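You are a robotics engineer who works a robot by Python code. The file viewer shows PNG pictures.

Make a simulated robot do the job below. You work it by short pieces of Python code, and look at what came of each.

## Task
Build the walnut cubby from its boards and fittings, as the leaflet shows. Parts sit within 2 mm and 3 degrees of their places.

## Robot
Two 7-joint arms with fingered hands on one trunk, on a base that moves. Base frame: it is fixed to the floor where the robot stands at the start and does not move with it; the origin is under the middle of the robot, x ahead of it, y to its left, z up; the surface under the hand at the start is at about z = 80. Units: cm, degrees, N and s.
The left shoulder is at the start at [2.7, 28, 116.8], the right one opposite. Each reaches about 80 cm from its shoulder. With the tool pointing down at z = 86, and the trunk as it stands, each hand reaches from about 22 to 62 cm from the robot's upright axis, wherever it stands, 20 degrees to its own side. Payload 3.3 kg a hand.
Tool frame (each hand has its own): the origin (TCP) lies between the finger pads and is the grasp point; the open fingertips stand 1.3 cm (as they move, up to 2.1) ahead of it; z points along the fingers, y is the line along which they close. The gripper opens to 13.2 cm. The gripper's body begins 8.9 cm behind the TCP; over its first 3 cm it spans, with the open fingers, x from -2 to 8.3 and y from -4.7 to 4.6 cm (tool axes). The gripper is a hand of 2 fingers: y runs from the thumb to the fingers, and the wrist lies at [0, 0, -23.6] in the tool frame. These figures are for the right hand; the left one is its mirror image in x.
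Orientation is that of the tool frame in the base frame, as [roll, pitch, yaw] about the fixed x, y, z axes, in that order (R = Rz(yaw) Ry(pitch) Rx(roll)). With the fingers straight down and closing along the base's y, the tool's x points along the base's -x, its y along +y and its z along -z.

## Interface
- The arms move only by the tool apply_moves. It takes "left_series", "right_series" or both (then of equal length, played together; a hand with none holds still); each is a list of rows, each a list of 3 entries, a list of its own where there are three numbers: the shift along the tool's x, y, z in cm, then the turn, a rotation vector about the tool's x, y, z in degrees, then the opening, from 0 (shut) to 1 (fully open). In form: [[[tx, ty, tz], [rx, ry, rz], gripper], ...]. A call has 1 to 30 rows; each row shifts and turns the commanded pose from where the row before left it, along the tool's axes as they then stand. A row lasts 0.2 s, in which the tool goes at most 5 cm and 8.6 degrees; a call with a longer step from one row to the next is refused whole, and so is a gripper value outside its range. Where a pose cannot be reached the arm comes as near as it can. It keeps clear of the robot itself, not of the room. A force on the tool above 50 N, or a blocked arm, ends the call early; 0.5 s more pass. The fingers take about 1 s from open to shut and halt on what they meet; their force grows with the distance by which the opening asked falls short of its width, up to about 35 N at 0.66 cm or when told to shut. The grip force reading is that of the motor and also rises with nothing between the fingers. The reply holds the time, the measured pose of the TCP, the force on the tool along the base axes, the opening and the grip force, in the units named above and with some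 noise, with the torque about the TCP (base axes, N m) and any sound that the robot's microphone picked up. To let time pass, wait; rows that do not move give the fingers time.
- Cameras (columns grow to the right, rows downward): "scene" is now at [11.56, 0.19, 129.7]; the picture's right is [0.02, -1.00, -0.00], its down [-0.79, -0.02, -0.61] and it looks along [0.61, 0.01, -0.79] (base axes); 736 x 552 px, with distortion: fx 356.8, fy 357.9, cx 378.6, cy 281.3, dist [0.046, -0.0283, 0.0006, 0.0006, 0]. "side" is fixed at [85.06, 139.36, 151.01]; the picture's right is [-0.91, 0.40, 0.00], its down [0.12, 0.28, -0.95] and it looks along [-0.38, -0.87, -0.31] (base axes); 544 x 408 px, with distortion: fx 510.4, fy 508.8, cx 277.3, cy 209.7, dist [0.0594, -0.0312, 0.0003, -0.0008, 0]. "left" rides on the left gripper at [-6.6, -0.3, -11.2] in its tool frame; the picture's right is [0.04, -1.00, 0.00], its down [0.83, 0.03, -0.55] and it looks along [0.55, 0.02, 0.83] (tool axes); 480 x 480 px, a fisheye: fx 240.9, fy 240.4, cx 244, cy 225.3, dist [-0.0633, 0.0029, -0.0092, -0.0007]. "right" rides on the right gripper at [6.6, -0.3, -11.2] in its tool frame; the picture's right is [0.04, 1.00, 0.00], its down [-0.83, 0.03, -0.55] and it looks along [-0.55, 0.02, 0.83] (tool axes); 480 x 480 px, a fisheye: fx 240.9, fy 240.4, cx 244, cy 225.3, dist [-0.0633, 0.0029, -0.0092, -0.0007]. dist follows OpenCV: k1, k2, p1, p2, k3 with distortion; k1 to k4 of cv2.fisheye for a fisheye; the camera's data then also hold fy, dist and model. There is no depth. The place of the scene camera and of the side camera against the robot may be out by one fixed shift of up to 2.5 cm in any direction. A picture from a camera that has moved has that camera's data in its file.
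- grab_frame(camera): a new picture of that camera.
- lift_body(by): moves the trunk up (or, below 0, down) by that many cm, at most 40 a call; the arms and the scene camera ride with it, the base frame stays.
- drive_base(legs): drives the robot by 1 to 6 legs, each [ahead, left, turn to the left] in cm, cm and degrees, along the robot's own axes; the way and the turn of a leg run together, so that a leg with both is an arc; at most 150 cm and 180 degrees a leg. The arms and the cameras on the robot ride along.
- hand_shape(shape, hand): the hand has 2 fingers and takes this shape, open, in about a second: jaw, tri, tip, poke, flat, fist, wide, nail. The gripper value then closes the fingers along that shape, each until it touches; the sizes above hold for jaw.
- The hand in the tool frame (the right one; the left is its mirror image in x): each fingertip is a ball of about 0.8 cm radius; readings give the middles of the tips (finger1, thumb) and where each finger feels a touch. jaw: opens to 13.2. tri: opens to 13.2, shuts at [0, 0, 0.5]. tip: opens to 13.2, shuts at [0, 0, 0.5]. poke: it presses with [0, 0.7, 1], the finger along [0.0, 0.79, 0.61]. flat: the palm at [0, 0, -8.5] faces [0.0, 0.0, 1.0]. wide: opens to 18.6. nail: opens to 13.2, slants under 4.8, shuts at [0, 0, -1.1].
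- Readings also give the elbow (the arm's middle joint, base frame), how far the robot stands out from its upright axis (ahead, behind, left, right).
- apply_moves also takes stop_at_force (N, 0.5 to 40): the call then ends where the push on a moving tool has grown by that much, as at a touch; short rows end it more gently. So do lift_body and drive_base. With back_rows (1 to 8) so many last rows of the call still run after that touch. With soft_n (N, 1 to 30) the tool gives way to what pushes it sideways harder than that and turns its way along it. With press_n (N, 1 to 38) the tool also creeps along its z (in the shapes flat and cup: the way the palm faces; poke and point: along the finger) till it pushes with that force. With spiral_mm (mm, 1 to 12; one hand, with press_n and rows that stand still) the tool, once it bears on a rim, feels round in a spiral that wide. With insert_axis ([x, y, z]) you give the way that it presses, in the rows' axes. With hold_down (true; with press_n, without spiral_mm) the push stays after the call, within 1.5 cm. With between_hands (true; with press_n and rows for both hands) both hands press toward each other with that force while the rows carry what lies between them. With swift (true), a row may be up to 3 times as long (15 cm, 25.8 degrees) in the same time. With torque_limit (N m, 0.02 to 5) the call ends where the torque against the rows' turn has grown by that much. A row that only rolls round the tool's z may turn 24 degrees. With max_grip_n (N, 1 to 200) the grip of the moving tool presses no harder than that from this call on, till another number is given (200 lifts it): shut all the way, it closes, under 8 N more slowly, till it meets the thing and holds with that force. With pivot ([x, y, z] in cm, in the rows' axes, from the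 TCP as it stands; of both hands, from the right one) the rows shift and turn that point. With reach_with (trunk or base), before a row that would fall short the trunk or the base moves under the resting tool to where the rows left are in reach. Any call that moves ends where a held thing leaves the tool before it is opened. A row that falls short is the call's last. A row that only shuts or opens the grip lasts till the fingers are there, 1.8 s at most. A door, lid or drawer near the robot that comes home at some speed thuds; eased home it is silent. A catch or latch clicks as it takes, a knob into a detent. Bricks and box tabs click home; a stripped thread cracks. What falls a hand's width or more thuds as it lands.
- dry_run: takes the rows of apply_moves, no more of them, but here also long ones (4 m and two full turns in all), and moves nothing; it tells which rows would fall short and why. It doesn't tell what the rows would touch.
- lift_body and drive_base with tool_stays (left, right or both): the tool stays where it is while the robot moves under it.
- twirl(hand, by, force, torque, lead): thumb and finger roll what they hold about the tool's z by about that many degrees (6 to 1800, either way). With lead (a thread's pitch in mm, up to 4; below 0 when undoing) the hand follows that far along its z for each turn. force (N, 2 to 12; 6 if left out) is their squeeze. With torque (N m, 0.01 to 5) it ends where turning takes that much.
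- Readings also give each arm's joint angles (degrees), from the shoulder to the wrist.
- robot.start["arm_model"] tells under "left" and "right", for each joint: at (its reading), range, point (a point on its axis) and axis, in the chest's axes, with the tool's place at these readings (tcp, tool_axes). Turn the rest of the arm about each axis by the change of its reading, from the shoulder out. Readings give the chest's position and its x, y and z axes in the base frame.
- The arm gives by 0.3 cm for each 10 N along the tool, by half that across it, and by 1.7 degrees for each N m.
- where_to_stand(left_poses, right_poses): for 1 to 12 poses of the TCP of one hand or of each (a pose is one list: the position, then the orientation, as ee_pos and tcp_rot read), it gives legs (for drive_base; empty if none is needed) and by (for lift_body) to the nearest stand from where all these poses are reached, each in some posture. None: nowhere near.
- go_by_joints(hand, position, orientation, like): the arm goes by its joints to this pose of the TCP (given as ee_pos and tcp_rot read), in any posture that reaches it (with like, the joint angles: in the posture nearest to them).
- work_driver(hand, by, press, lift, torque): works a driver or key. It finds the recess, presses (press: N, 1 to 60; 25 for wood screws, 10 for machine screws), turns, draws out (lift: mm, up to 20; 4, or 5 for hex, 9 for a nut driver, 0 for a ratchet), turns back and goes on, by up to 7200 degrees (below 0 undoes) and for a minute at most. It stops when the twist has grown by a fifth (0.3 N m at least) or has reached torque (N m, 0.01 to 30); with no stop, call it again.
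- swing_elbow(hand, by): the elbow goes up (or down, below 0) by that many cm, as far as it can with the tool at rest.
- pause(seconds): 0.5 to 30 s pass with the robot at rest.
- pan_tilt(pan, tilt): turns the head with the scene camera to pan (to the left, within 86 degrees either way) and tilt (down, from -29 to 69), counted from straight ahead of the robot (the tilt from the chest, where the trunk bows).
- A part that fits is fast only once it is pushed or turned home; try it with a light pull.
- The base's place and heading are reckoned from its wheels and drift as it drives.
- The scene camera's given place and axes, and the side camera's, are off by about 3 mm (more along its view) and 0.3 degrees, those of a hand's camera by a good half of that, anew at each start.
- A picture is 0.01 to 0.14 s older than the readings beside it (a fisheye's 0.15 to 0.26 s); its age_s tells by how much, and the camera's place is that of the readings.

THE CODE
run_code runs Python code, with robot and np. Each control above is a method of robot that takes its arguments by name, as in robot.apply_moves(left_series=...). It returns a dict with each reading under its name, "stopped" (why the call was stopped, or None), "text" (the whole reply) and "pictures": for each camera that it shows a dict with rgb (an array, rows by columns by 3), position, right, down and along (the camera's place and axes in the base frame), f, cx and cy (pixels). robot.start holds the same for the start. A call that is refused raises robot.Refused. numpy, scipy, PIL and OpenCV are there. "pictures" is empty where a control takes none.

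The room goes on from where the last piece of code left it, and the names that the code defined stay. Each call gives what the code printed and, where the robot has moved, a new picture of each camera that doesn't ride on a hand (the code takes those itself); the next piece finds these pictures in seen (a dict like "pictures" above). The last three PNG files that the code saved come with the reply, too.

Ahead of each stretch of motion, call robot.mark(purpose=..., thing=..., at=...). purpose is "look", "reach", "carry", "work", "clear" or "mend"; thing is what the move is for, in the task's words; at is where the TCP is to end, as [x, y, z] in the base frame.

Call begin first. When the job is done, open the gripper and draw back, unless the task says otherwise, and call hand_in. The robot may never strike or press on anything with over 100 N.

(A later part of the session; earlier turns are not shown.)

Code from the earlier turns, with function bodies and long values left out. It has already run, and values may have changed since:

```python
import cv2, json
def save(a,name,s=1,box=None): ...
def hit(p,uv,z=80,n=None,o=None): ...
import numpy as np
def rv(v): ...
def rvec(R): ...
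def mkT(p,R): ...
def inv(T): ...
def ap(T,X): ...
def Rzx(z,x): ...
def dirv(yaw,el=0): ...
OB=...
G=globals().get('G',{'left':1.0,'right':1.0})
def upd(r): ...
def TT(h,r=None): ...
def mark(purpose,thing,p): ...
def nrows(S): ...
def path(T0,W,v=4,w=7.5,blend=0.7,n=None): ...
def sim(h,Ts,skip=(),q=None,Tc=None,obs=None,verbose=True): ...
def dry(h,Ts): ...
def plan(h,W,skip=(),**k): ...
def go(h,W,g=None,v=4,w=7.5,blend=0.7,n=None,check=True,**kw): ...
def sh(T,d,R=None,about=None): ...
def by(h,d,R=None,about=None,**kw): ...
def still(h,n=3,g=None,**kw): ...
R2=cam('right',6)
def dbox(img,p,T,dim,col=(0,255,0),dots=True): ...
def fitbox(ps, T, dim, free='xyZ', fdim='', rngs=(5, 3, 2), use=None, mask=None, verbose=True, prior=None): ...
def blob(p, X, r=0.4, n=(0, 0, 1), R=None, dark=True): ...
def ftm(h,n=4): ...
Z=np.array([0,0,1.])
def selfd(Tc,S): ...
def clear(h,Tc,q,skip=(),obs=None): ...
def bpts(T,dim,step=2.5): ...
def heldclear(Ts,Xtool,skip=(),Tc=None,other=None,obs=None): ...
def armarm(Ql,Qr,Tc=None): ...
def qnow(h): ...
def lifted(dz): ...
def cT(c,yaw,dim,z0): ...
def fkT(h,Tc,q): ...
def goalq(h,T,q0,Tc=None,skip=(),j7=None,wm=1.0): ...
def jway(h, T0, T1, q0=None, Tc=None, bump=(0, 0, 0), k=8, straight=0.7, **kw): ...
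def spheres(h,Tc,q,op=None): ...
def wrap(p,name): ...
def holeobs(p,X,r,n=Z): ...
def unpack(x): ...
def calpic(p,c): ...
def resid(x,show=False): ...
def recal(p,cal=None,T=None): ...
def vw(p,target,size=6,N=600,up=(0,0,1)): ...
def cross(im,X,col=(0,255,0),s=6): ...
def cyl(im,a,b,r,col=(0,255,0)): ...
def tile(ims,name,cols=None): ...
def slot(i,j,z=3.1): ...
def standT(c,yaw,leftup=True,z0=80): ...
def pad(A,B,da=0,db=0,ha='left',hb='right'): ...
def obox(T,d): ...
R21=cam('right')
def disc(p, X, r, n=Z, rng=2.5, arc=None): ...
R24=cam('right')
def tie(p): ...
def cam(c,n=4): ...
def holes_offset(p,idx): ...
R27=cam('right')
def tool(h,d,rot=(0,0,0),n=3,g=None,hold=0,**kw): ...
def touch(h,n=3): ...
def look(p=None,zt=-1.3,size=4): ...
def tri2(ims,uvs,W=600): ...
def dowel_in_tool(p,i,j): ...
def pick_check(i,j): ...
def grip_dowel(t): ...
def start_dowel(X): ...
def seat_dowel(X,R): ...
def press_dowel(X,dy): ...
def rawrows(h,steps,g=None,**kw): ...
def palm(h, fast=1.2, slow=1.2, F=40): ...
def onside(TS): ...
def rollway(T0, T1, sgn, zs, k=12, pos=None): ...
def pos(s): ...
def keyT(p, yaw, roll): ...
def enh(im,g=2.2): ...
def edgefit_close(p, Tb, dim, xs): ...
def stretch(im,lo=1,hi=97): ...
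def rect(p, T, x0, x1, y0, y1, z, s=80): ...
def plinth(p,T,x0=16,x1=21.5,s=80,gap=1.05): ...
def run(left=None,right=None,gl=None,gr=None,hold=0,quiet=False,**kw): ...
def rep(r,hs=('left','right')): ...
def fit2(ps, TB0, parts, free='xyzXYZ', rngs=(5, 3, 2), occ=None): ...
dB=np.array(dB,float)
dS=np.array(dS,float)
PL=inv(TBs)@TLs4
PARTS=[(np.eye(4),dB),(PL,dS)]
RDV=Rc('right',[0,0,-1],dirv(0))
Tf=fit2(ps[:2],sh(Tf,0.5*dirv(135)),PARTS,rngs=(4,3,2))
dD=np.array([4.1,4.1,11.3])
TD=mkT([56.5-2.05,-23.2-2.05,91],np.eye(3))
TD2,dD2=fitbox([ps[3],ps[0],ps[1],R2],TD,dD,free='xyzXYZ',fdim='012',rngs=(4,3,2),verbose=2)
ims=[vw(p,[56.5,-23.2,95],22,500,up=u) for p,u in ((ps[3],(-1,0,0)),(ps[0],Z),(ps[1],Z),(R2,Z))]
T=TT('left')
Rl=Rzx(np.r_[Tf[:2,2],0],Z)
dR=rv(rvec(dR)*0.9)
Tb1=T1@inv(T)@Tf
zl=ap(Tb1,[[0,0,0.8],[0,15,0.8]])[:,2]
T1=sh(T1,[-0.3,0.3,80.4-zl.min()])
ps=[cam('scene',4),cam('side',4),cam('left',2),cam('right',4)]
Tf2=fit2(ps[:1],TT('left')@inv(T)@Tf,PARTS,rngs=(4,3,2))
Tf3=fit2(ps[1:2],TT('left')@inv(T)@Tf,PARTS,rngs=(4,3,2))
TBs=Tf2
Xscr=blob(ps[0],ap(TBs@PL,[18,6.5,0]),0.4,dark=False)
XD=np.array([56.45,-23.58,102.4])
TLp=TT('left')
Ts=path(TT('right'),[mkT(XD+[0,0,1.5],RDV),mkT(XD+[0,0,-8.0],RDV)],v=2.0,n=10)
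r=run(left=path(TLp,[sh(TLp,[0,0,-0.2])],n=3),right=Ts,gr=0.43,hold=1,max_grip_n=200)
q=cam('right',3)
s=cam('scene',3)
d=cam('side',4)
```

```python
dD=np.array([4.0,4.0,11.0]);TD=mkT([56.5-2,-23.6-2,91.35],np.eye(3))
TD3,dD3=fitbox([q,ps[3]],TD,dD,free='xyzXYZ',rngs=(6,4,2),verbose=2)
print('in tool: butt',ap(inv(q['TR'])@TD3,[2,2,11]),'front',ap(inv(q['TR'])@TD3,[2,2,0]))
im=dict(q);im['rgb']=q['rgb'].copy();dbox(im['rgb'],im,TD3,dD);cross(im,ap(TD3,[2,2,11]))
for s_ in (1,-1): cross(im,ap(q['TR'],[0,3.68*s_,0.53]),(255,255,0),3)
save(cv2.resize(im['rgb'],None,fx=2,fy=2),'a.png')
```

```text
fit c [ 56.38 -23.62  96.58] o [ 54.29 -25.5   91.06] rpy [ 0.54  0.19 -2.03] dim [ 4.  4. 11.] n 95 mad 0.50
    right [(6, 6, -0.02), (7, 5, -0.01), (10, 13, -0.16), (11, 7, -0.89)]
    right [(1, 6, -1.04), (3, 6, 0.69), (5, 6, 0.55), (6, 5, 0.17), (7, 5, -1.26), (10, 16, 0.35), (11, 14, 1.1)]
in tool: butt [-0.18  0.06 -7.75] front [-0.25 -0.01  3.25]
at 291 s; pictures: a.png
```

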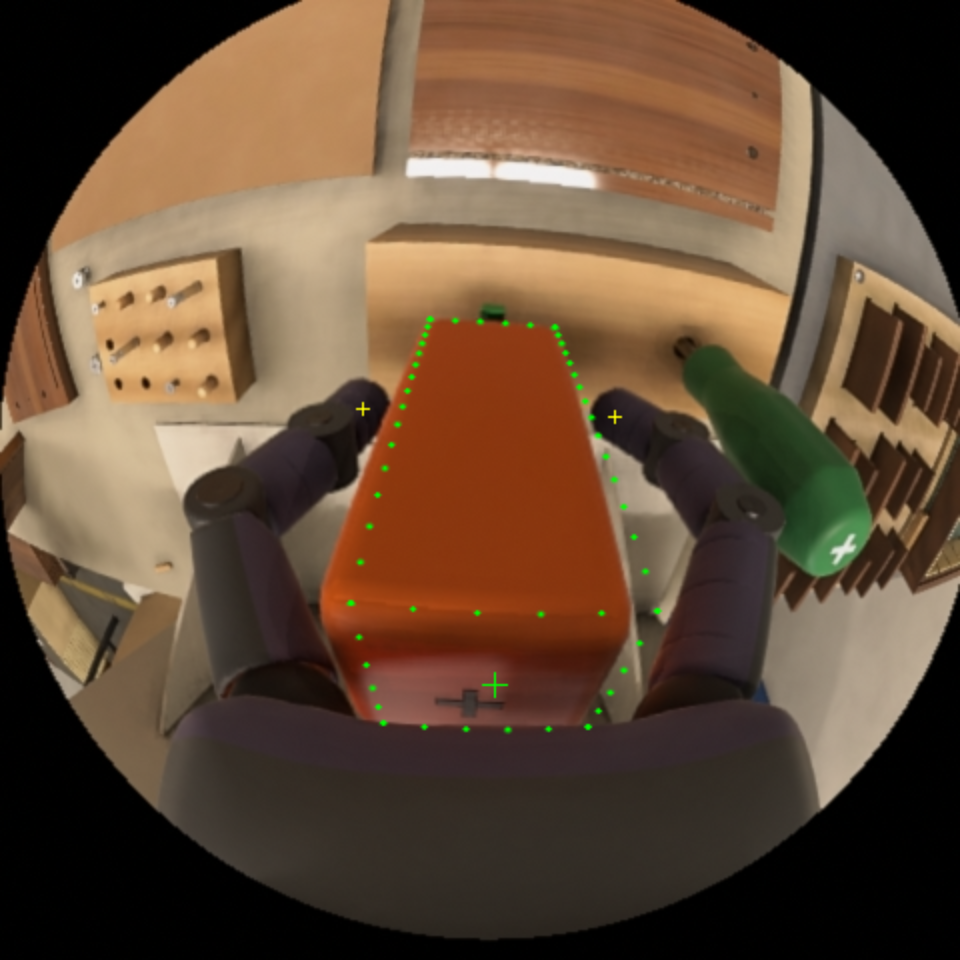

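```python
T=TT('right')
r=go('right',[T@mkT([-0.2,0.15,0.6],np.eye(3)),T@mkT([-0.2,0.15,1.9],np.eye(3))],n=9,blend=0,stop_at_force=3,check=False)
r=still('right',1,g=0,max_grip_n=200);r=upd(robot.pause(seconds=0.5));rep(r,'right')
TDH=TT('right');print(TDH.round(3))
q=cam('right',3);save(cv2.resize(q['rgb'],None,fx=2,fy=2),'a.png')
```

```text
t 292.7 stopped: stopped in row 7 (right hand): the force on the tool changed by as much as was asked; the commanded pose now lies on the row's line, as far along as the tool got chest z 137.22 {'left_touch': [[0.04, 1.03, 0.32], [-0.06, -0.71, 0.26]], 'right_touch': [[-0.19, 2.18, -8.81], [0.28, -2.34, -8.44]]}
  right p [ 56.34 -23.57  93.61] z [0.004, 0.003, -1.0] y [-0.003, -1.0, -0.003] F [0.6 0.5 1.9] M [-0.01  0.01  0.  ] open 5.65 gf 0.1 tips [[0.0, 3.75, 0.55], [-0.04, -3.61, 0.52]] q [86, 72, -126, 63, -53, 16, -158]
t 293.5 stopped: None chest z 137.22 {'left_mean force': [-0.41, 1.08, -1.24], 'left_touch': [[0.0, 0.91, 0.41], [0.0, -0.65, 0.34]], 'right_mean force': [-0.33, -0.22, 1.45], 'right_touch': [[-0.22, 2.2, 0.53], [0.26, -2.38, -8.37]]}
  right p [ 56.34 -23.56  93.61] z [0.004, 0.003, -1.0] y [-0.003, -1.0, -0.003] F [-0.  -0.4  2. ] M [-0.02 -0.04  0.02] open 4.96 gf 5.5 tips [[-0.01, 2.91, 0.49], [0.01, -3.71, 0.46]] q [86, 72, -126, 63, -53, 16, -158]
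t 294.1 stopped: None chest z 137.22 {'left_mean force': [-0.55, 1.23, -1.96], 'left_touch': [[-0.1, 0.99, 0.38], [0.01, -0.74, 0.3]], 'right_mean force': [-0.38, -1.58, 1.09], 'right_touch': [[-0.1, 2.0, 0.51], [0.1, -2.28, 0.33]]}
  right p [ 56.39 -23.7   93.42] z [0.0, 0.002, -1.0] y [-0.003, -1.0, -0.002] F [-1.  -1.9  0.2] M [-0.15 -0.    0.  ] open 3.97 gf 23.7 tips [[0.06, 2.44, 0.51], [-0.07, -2.78, 0.28]] q [86, 72, -126, 63, -53, 15, -158]
[[  1.    -0.     0.    56.39]
 [ -0.    -1.     0.   -23.7 ]
 [  0.    -0.    -1.    93.42]
 [  0.     0.     0.     1.  ]]
at 294 s; pictures: scene, side, a.png
```

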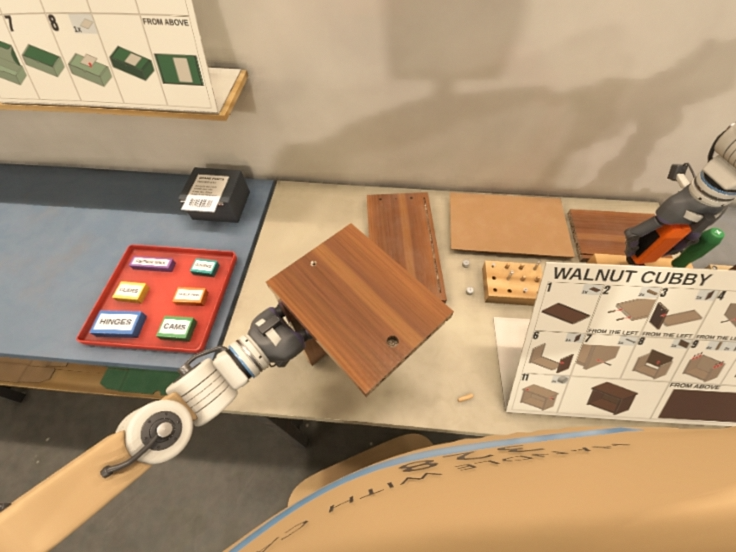

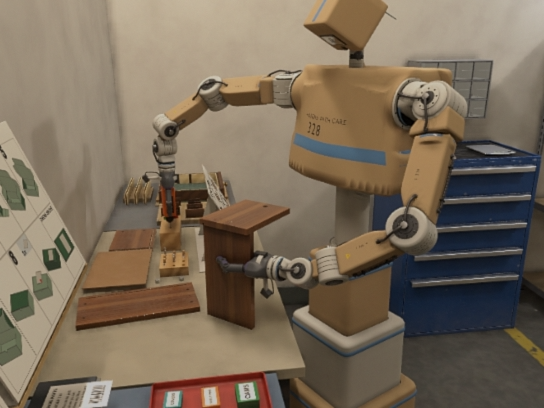

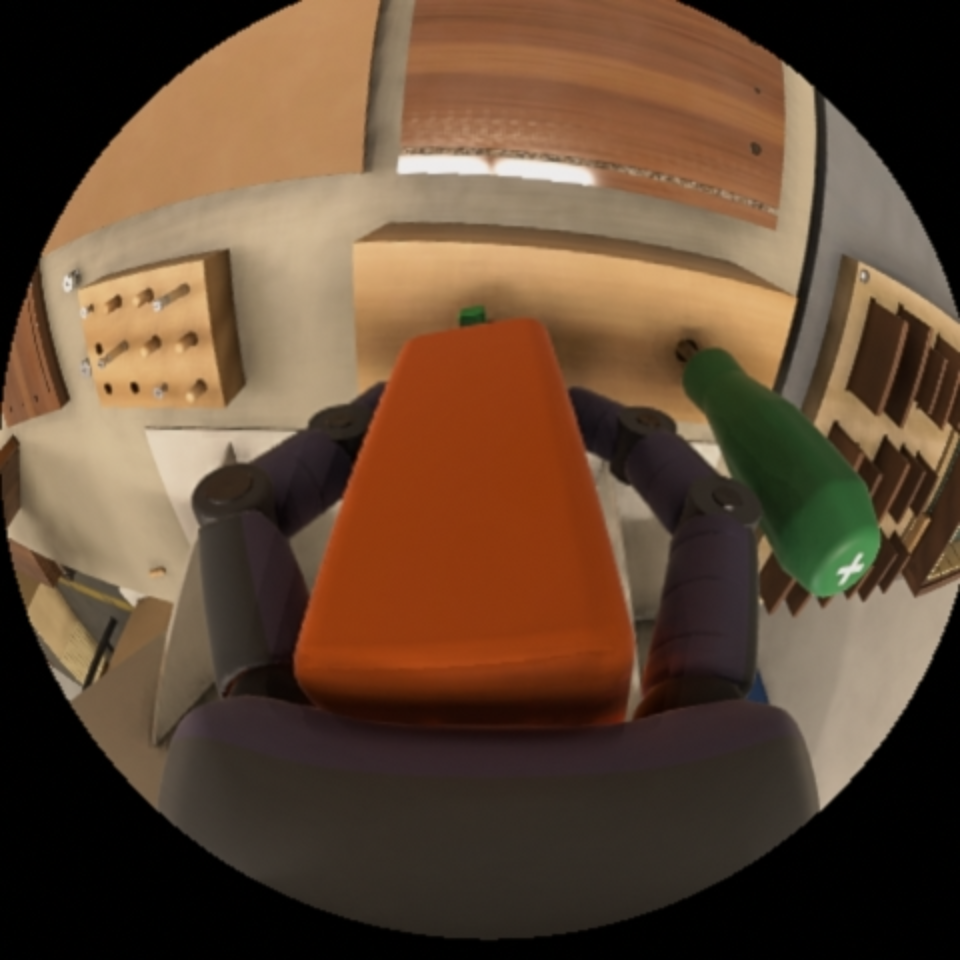

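```python
mark("carry","electric driver",TDH[:3,3]+[0,0,10])
r=go('right',sh(TDH,[0,0,10]),v=2,hold=2,check=False,stop_at_force=15) if False else go('right',sh(TDH,[0,0,10.5]),v=2,hold=2,check=False)
q=cam('right',4);s=cam('scene',4);d=cam('side',6);T=TT('right')
ims=[vw(q,ap(T,[0,0,9]),12,480,up=(-1,0,0)),vw(s,ap(T,[0,0,3]),30,480),vw(d,ap(T,[0,0,3]),30,480)]
for im in ims:
    for z in (-9,0,5,10,12,14): cross(im,ap(T,[0,0,z]),s=3)
tile([q]+ims,'a.png',2)
```

```text
t 296.1 stopped: None chest z 137.16 {'left_mean force': [0.02, -0.63, -3.05], 'left_touch': [[-0.03, 1.0, 0.3], [0.05, -0.63, 0.26]], 'right_mean force': [-0.27, -0.1, -3.01], 'right_touch': [[-0.08, 1.85, 0.49], [0.15, -2.39, 0.35]]}
  right p [ 56.3  -23.75 103.96] z [-0.002, 0.002, -1.0] y [-0.003, -1.0, -0.002] F [ 0.  -0.1 -3.2] M [ 0.02 -0.01  0.  ] open 3.76 gf 35.3 tips [[0.06, 2.44, 0.51], [0.01, -2.9, 0.35]] q [108, 79, -120, 70, -79, 8, -164]
at 296 s; pictures: scene, side, a.png
```

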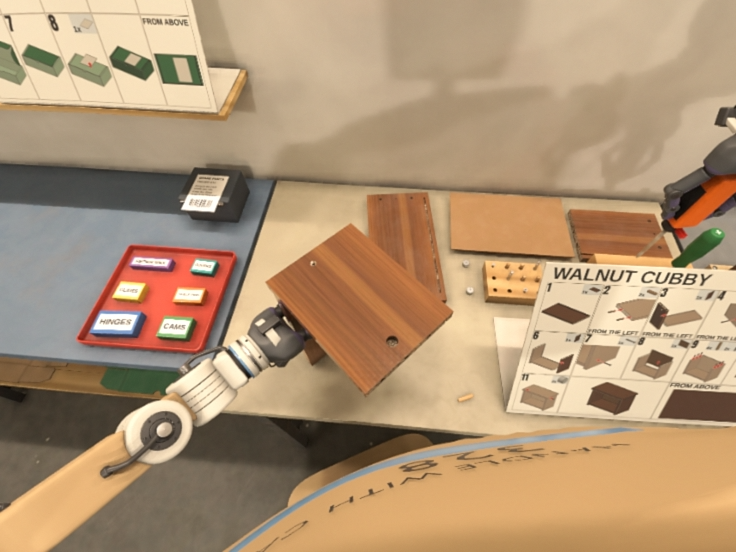

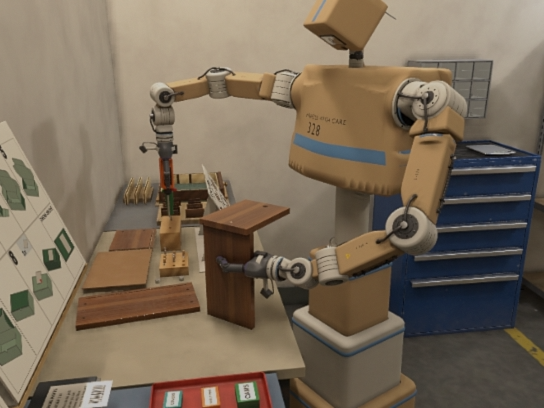

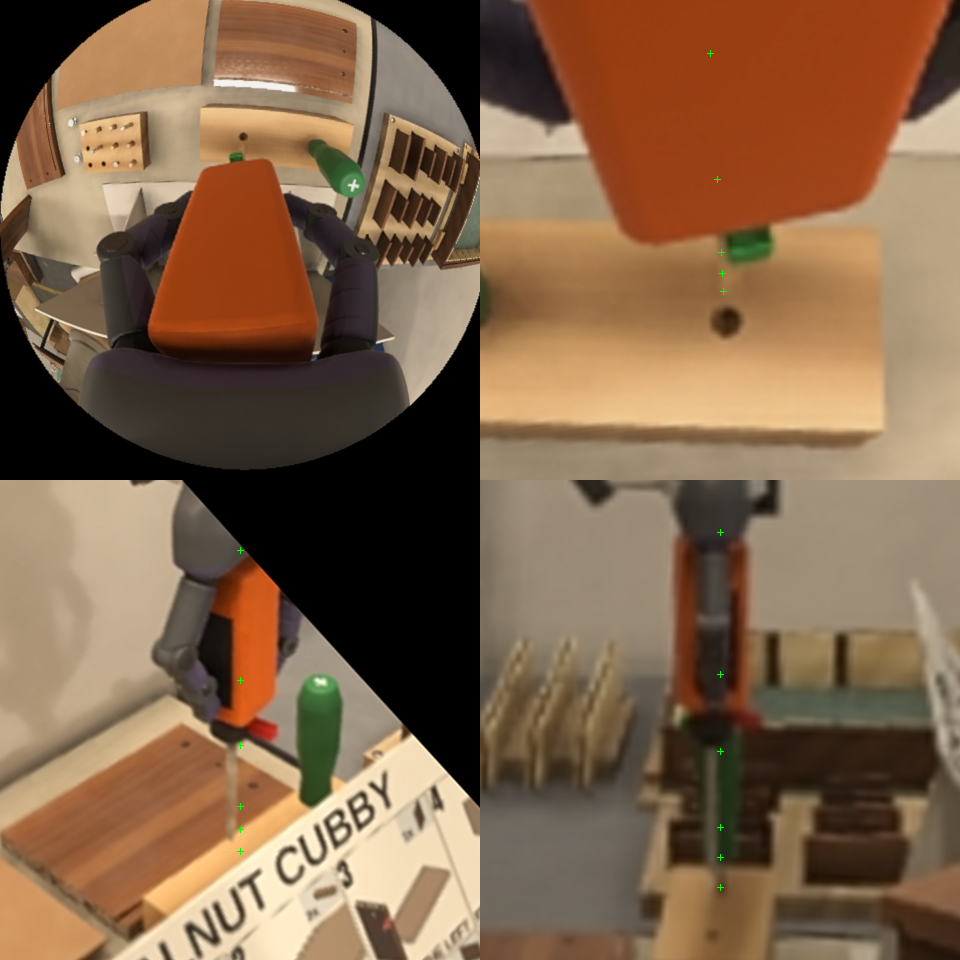

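```python
q=cam('right',10);s=cam('scene',10)
ims=[stretch(vw(q,ap(T,[0,0,13]),4,450,up=(-1,0,0))),stretch(vw(s,ap(T,[0,0,12]),6,450))]
for im in ims:
    for z in (12,13,14): cross(im,ap(T,[0,0,z]),s=3)
X02=slot(0,2,4.0);print(X02,slot(2,0,4))
ims+=[vw(p,X02,5,450,up=Z) for p in (R21,R24,R27,s)]
for im in ims[2:]: cross(im,slot(0,2,3.1),(255,0,0));cross(im,slot(0,2,4.1));cross(im,slot(0,2,5.1))
tile(ims,'a.png',3)
```

```text
[52.36 -4.19 84.  ] [58.47  1.69 84.  ]
at 296 s; pictures: a.png
```

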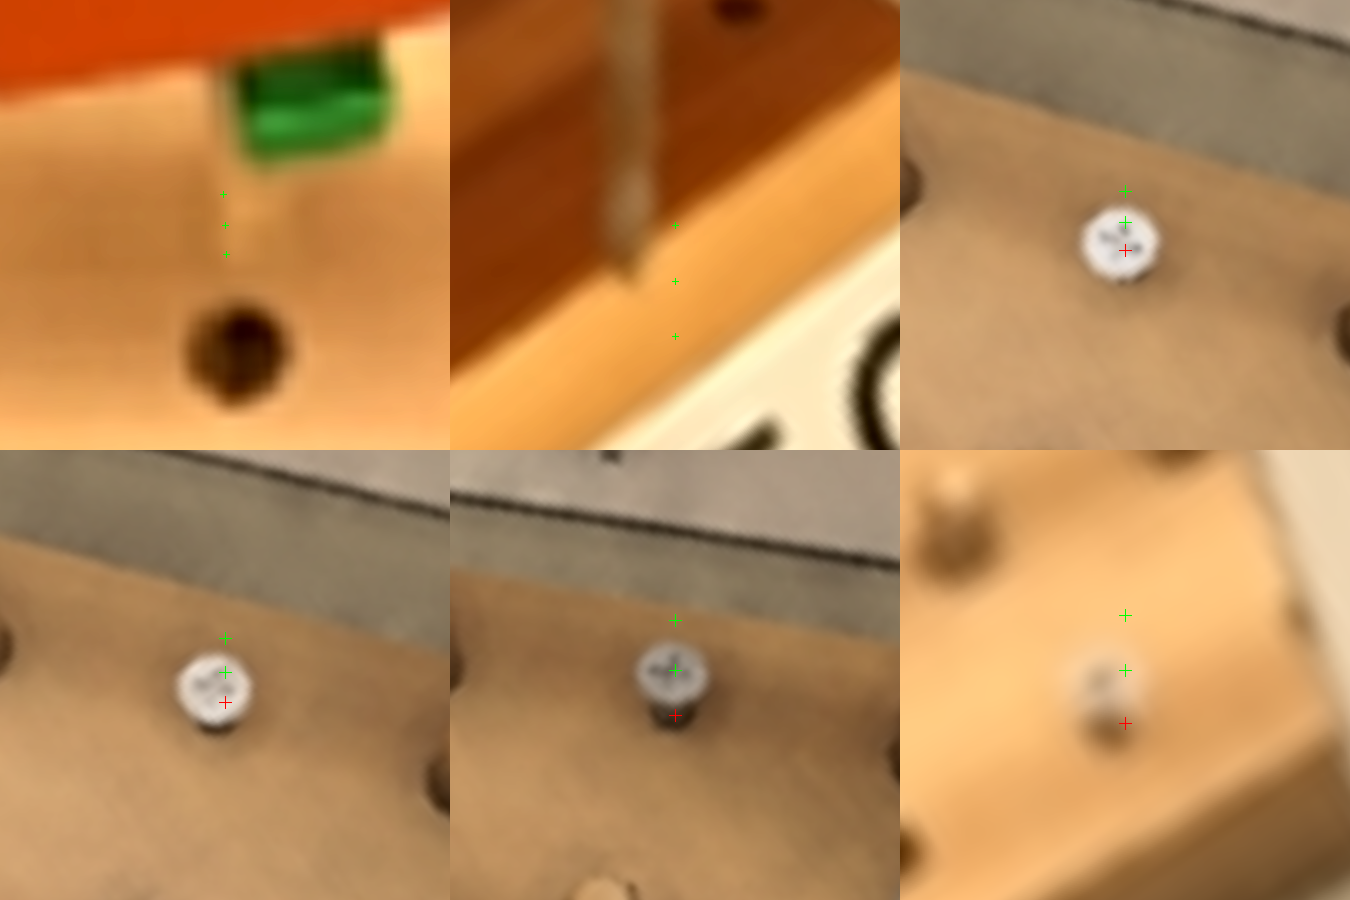

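```python
Xs,_=tri2([ims[2],ims[4],ims[5]],[(1120,243),(672,224),(1107,238)],450) if False else (None,None)
def trim(ims,uvs): return tri2(ims,[(u+i*1000,v) for i,(u,v) in enumerate(uvs)],1000)
print(trim([ims[2],ims[3],ims[4],ims[5]],[(220,243),(213,239),(222,224),(207,238)]))
TIP=np.array([0,-0.3,13.1]);Xs=np.array([52.4,-4.1,83.8])
Wg=mkT(Xs+[0,0,1.0]-RDV@TIP,RDV)
mark("reach","screw",Wg[:3,3])
Ts=plan('right',[sh(Wg,[0.6,-4,4.5]),sh(Wg,[0,0,2.5]),Wg],v=3,blend=0.5,skip=('drv','holder'));print(np.array([ap(T,TIP) for T in Ts]).round(1).tolist())
r=run(right=Ts,hold=3)
q=cam('right',8);s=cam('scene',8);T=TT('right')
ims=[stretch(vw(q,Xs+0.5*Z,4,600,up=(-1,0,0))),stretch(vw(s,Xs+0.5*Z,5,600))]
for im in ims: cross(im,ap(T,TIP),s=4);cross(im,Xs,(255,0,0),4)
tile(ims,'a.png')
```

```text
(array([52.45, -4.19, 83.84]), [array([ 3.1, -6.1]), array([10.3, -1.8]), array([ 1.8, 15.2]), array([13.1, -9.3])])
sim right n 9 err 0.0@1 clear 6.2 leaf@8 margin 6 j5@0 qend [  94.   63. -118.   99.  -66.   -2. -120.]
  dry: every row is in reach
[[56.0, -22.3, 90.7], [55.5, -19.6, 90.5], [54.8, -16.7, 90.2], [54.2, -13.8, 89.9], [53.6, -10.9, 89.6], [53.0, -8.0, 89.1], [52.6, -5.5, 87.8], [52.4, -4.2, 85.9], [52.4, -4.1, 84.8]]
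t 298.6 stopped: None chest z 137.35 {'left_mean force': [-0.71, -0.32, -3.04], 'left_touch': [[0.04, 0.97, 0.45], [0.05, -0.59, 0.28]], 'right_mean force': [-0.27, -0.19, -3.79], 'right_touch': [[-0.08, 1.86, 0.45], [0.12, -2.45, 0.43]]}
  right p [52.33 -4.25 97.89] z [-0.0, 0.003, -1.0] y [0.007, -1.0, -0.003] F [-0.7  0.5 -3.6] M [-0.    0.01 -0.04] open 3.75 gf 34.4 tips [[0.06, 2.44, 0.51], [0.01, -2.9, 0.35]] q [94, 64, -118, 100, -66, -3, -120]
at 299 s; pictures: scene, side, a.png
```

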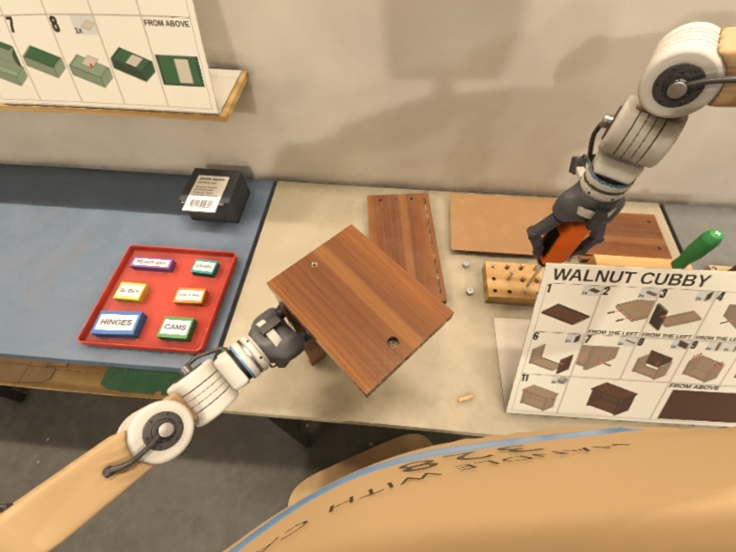

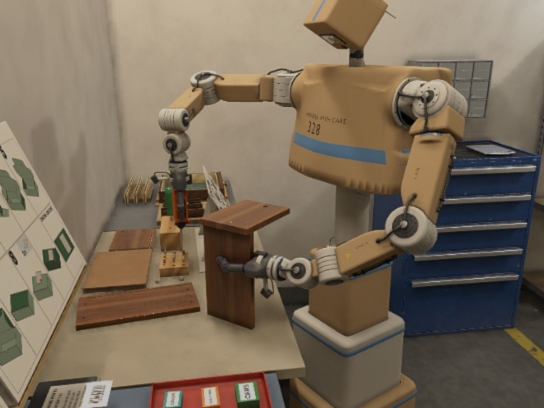

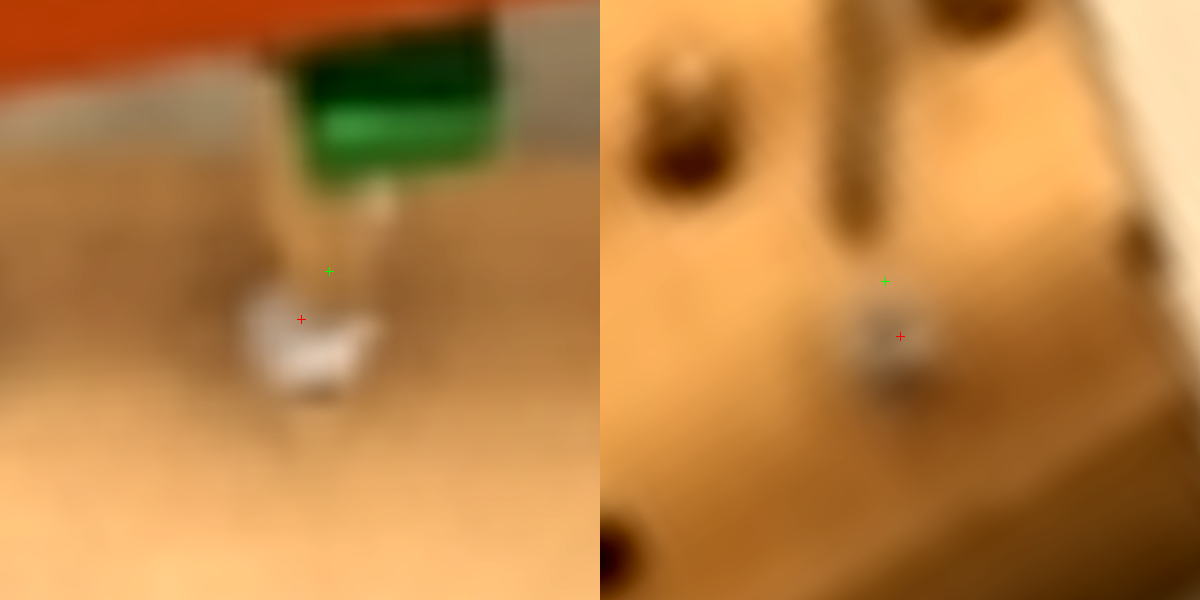

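```python
Xh,_=trim(ims,[(308,328),(288,335)]);print(Xh,_)
for v in (290,305,320):
    Xt,e=trim(ims,[(328,v),(258,246)]);print(Xt,e,Xt-Xh,ap(inv(T),Xt))
d=cam('side',8)
im=stretch(vw(d,Xs+2*Z,14,600));cross(im,Xs);cross(im,ap(T,TIP));tile([im],'a.png')
```

```text
[52.47 -4.04 83.79] [array([1.6, 0.8]), array([ 1.4, -0.3])]
[52.57 -3.86 85.07] [array([8., 4.]), array([ 6.9, -1.4])] [0.1  0.18 1.28] [ 0.23 -0.34 12.82]
[52.63 -3.88 84.98] [array([4.9, 2.5]), array([ 4.2, -0.9])] [0.16 0.16 1.18] [ 0.3  -0.32 12.92]
[52.7  -3.9  84.88] [array([1.9, 1. ]), array([ 1.6, -0.3])] [0.23 0.14 1.09] [ 0.36 -0.3  13.01]
at 299 s; pictures: a.png
```

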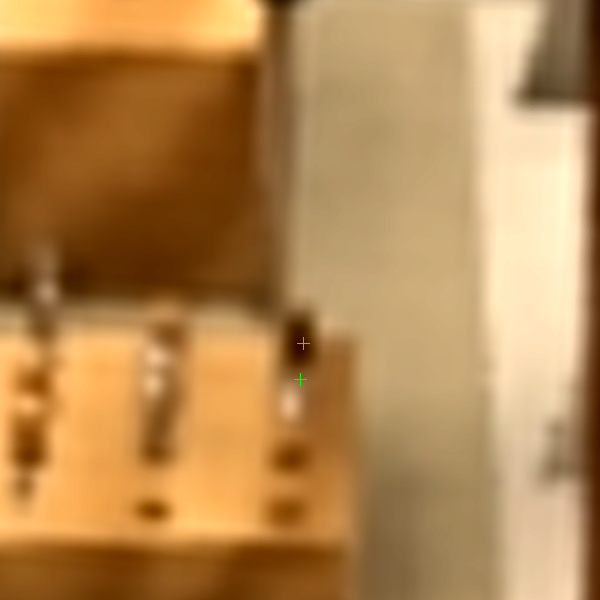

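```python
TIP=np.array([0.33,-0.31,13.0])
r=by('right',[-0.2,-0.15,-0.55],n=2,hold=1,check=False,quiet=True)
mark("work","screw",TT('right')[:3,3]+[0,0,1])
T0=TT('right')
try:
    r=upd(robot.work_driver(hand='right',by=360,press=5,lift=20));rep(r,'right')
except robot.Refused as e: print('refused',e)
print(TT('right')[:3,3]-T0[:3,3])
q=cam('right',6);s=cam('scene',6);T=TT('right')
ims=[stretch(vw(q,Xs+1.5*Z,6,600,up=(-1,0,0))),stretch(vw(s,Xs+1.5*Z,8,600))]
for im in ims: cross(im,ap(T,TIP),s=4);cross(im,Xs,(255,0,0),4)
tile(ims,'a.png')
```

```text
t 330.7 stopped: None chest z 137.35 {'left_mean force': [0.1, -0.52, -3.21], 'left_touch': [[0.12, 1.07, 0.4], [-0.13, -0.67, 0.39]], 'right_mean force': [-0.18, 0.01, -3.25], 'right_touch': [[-0.13, 1.91, 0.48], [0.1, -2.23, 0.37]], 'turned': 0.0}
  right p [ 52.55  -3.82 100.65] z [-0.019, -0.026, -0.999] y [0.006, -1.0, 0.026] F [-0.1 -0.  -3.6] M [ 0.02 -0.01 -0.03] open 3.75 gf 34.7 tips [[0.06, 2.44, 0.51], [-0.05, -2.85, 0.3]] q [97, 63, -115, 101, -73, 0, -118]
[0.55 0.75 3.3 ]
at 331 s; pictures: scene, side, a.png
```

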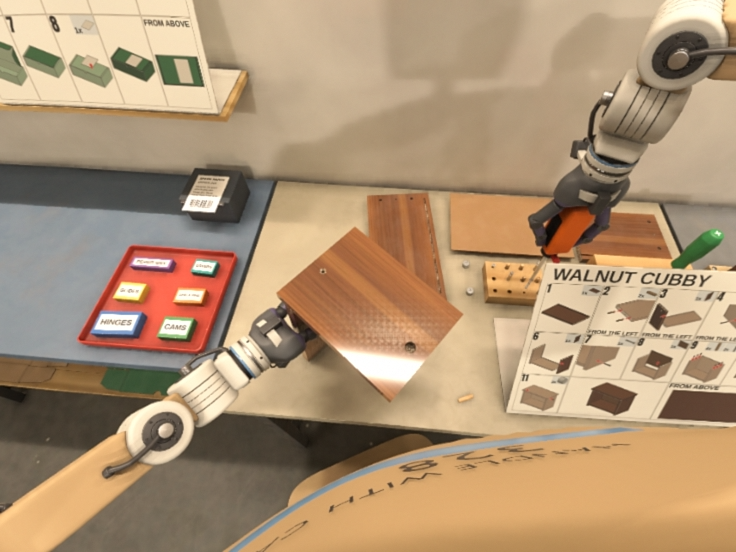

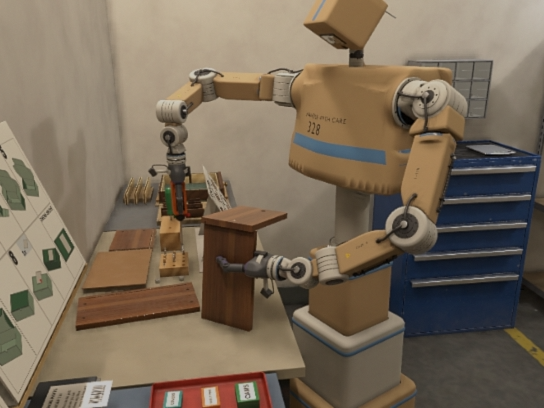

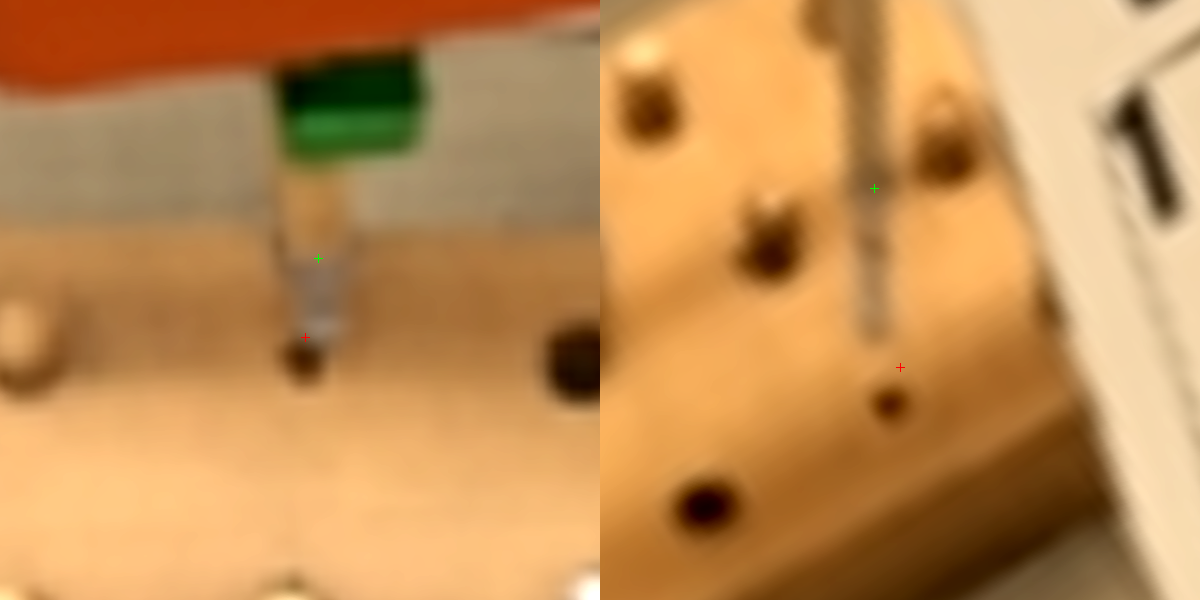

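```python
ps=[cam('scene',6),cam('side',8),cam('left',3)];rep(r,'left')
Tf=fit2(ps[:1],sh(TBs,[0,0,0],rv(4*dirv(-45)),ap(TT('left'),[0,0,0])),PARTS,rngs=(9,6,4,2));print(Tf.round(3))
TfD=fit2(ps[1:2],sh(Tf,[0.3,-1,-0.2]),PARTS,rngs=(5,4,2));print(TfD.round(3))
ims=[vw(p,ap(TBs,[18,7.5,5]),44,700) for p in ps[:2]]
for im,T_ in zip(ims,(Tf,TfD)): dbox(im['rgb'],im,T_,dB);dbox(im['rgb'],im,T_@PL,dS,(255,255,0))
tile(ims,'a.png');tile([ps[2],enh(vw(ps[1],ap(TfD,[26,10,2]),14,480),1.8)],'b.png')
```

```text
t 330.7 stopped: None chest z 137.35 {'left_mean force': [0.1, -0.52, -3.21], 'left_touch': [[0.12, 1.07, 0.4], [-0.13, -0.67, 0.39]], 'right_mean force': [-0.18, 0.01, -3.25], 'right_touch': [[-0.13, 1.91, 0.48], [0.1, -2.23, 0.37]], 'turned': 0.0}
  left p [42.15 33.3  98.1 ] z [0.744, -0.666, -0.053] y [-0.661, -0.745, 0.086] F [ 0.2 -0.9 -2.9] M [ 0.23 -0.14  0.01] open 1.26 gf 35.2 tips [[0.01, 1.32, 0.5], [-0.03, -1.07, 0.38]] q [28, 18, -75, 70, 4, 24, -52]
fit2 n 151 mad 0.19 shift [0.24 0.11 0.08] turn [ 3.   -2.69  5.87]
[[-0.09 -0.79 -0.61 48.77]
 [-0.11  0.61 -0.78 32.15]
 [ 0.99 -0.   -0.14 80.2 ]
 [ 0.    0.    0.    1.  ]]
fit2 n 251 mad 0.11 shift [-0.08  0.16  0.12] turn [-0.27  1.13 -0.79]
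[[-0.07 -0.78 -0.62 48.7 ]
 [-0.1   0.62 -0.78 31.16]
 [ 0.99  0.01 -0.12 79.98]
 [ 0.    0.    0.    1.  ]]
at 331 s; pictures: a.png, b.png
```

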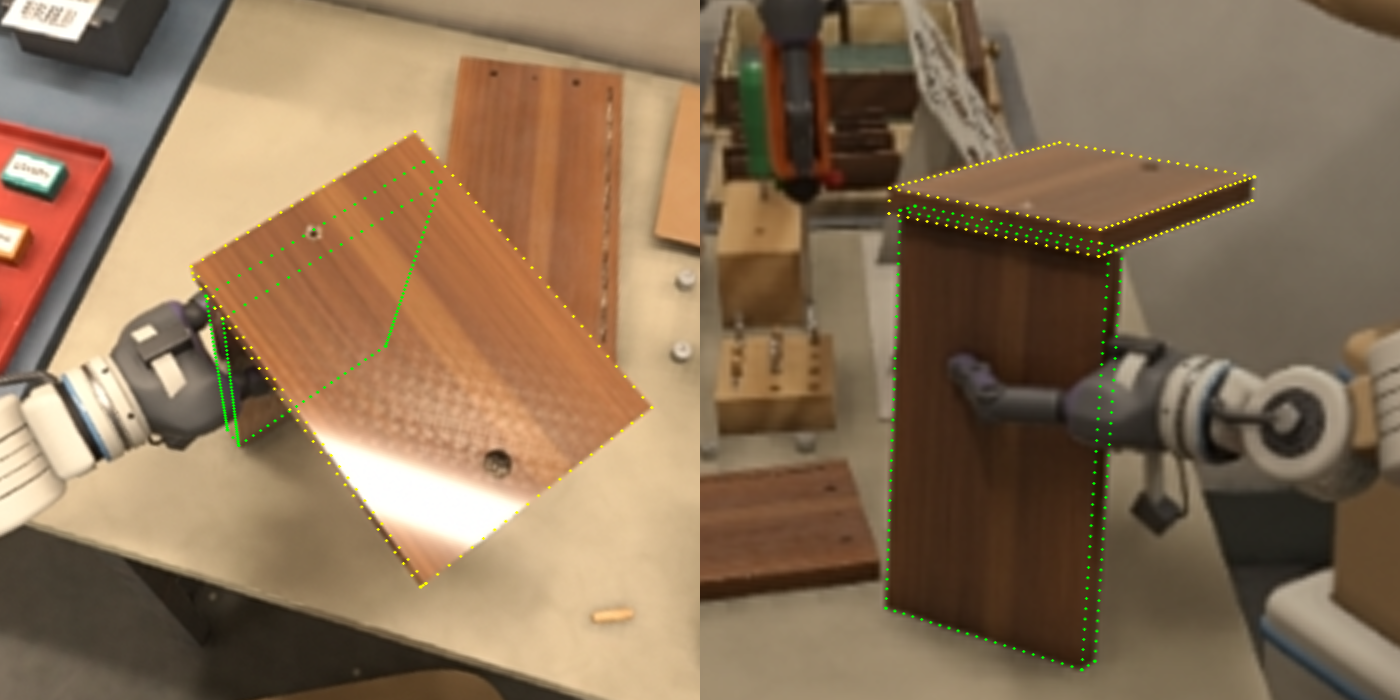

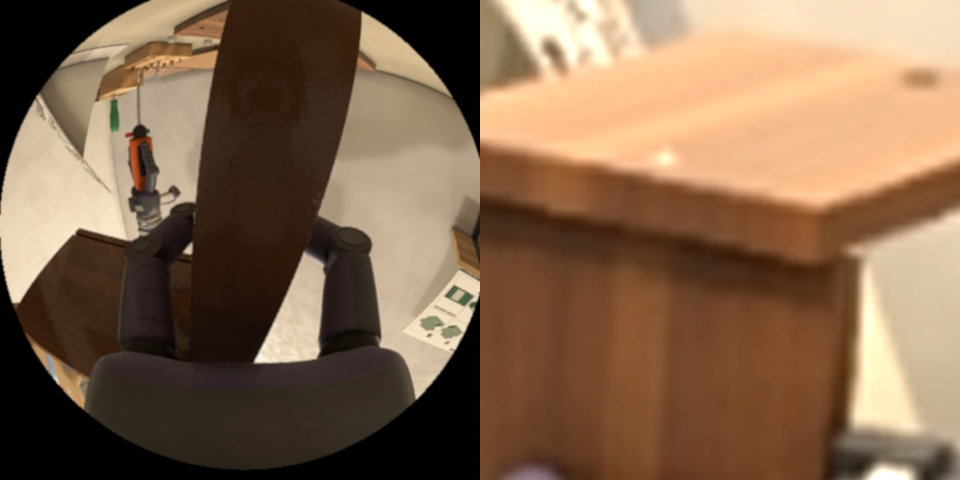

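```python
T=TT('right');ims=[stretch(vw(q,Xs+1.5*Z,6,600,up=(-1,0,0))),stretch(vw(s,Xs+1.5*Z,8,600))]
Xt,e=trim(ims,[(320,348),(274,343)]);STIP=ap(inv(q['TR']),Xt);print('screw tip',Xt,e,STIP)
TL0=TT('left');g0=ap(TL0,[0,0,0.4])
Rl=Rzx(np.r_[Tf[:2,2],0],Z);rr=rvec(Rl@Tf[:3,:3].T);print(rr)
ang=(rr@TL0[:3,2]);print('roll',ang)
TL1=sh(TL0,[0,0,0.5],rv(TL0[:3,2]*ang*0.95),g0)
A=path(TL0,[sh(TL0,[0,0,0.5]),TL1],v=1,w=2)
Xsc=np.array([40.2,34.9,108.3])
Wg=mkT(Xsc+[0,0,3.0]-RDV@STIP,RDV)
Wr=[sh(T,[0.5,0.5,6]),mkT([52,10,121],RDV),sh(Wg,[6,-10,1]),Wg]
B=path(T,Wr,v=3,blend=1.0);Q,_,_=sim('right',B,skip=('drv',));print(dry('right',B).split('\n')[0])
XDr=np.array([[0,0,z] for z in np.arange(0,16.1,1)])
heldclear(B,XDr,obs={'side':obox(Tf@PL,dS),'leaf':OB['leaf'],'block':OB['block']});print(len(A),len(B))
```

```text
screw tip [52.65 -3.9  84.25] [array([3.4, 1.6]), array([ 2.8, -0.6])] [ 0.42 -0.35 16.4 ]
[-6.28  4.95  0.  ]
roll -7.966350664570565
sim right n 20 err 0.0@18 clear 7.5 leaf@0 margin 1 j5@10 qend [ 132.  -12. -112.   65.  -82.   50.  -83.]
every row is in reach
held {'side': (3.3, 19), 'block': (2.3, 0)}
6 20
at 331 s; pictures: scene, side
```

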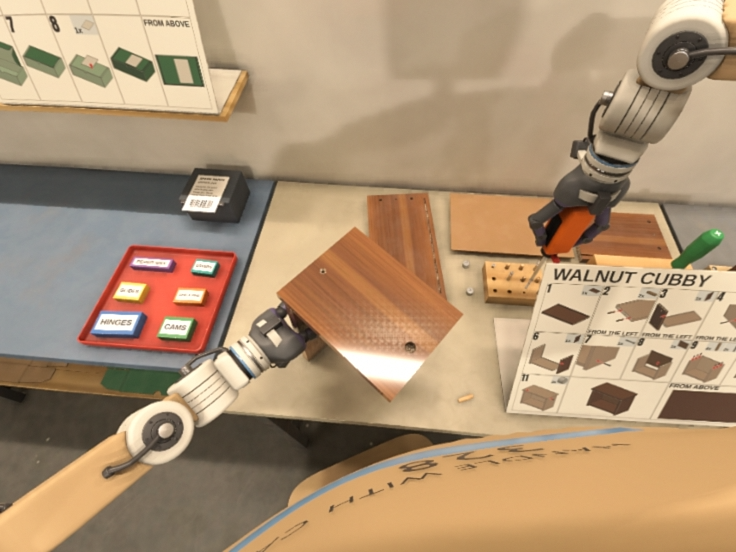

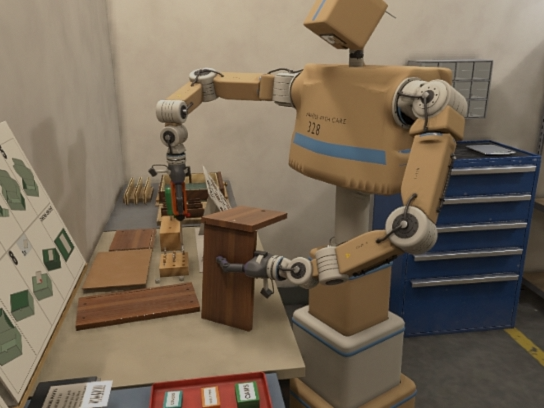

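```python
mark("carry","screw",Wg[:3,3])
r=run(left=A,right=B,hold=2)
ps=[cam('scene',6),cam('side',6),cam('right',6),cam('left',2)]
Tg=TT('left')@inv(TL0)@Tf
Tf=fit2([ps[0],ps[2]],Tg,PARTS,rngs=(7,5,3,2));print(Tf.round(3))
TfD=fit2(ps[1:2],sh(Tf,[0.3,-1,-0.2]),PARTS,rngs=(5,4,2));print(TfD.round(3))
ims=[vw(p,ap(Tf,[22,7.5,5]),40,600) for p in (ps[0],ps[2])]
for im in ims: dbox(im['rgb'],im,Tf@PL,dS,(255,255,0));cross(im,ap(TT('right'),STIP))
tile(ims,'a.png');tile(ps[2:],'b.png')
```

```text
t 336.0 stopped: None chest z 137.42 {'left_mean force': [-0.28, 0.14, -6.3], 'left_touch': [[0.12, 0.93, 0.42], [-0.09, -0.8, 0.5]], 'right_mean force': [-0.01, 0.1, -3.21], 'right_touch': [[-0.05, 1.96, 0.5], [0.19, -2.28, 0.38]]}
  left p [42.01 33.27 98.45] z [0.744, -0.666, -0.05] y [-0.643, -0.735, 0.218] F [-0.6 -0.5 -5.8] M [ 0.2  -0.2  -0.02] open 1.28 gf 35.0 tips [[0.01, 1.25, 0.37], [-0.01, -1.32, 0.47]] q [27, 18, -73, 72, 2, 22, -46]
  right p [ 39.71  34.5  127.73] z [0.003, 0.002, -1.0] y [-0.002, -1.0, -0.002] F [-0.5  0.7 -3.1] M [-0.    0.02  0.02] open 3.76 gf 34.6 tips [[0.06, 2.44, 0.51], [-0.05, -2.85, 0.3]] q [138, -10, -118, 73, -69, 55, -73]
fit2 n 185 mad 0.25 shift [-0.02  0.35 -0.13] turn [-1.22  0.1  -6.08]
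[[ 0.   -0.73 -0.69 46.59]
 [ 0.01  0.69 -0.73 29.74]
 [ 1.   -0.01  0.01 80.2 ]
 [ 0.    0.    0.    1.  ]]
fit2 n 252 mad 0.08 shift [0.37 0.06 0.26] turn [-1.07 -1.09 -0.68]
[[-0.02 -0.72 -0.7  47.46]
 [ 0.03  0.7  -0.72 28.48]
 [ 1.   -0.03  0.01 80.46]
 [ 0.    0.    0.    1.  ]]
at 336 s; pictures: scene, side, a.png, b.png
```

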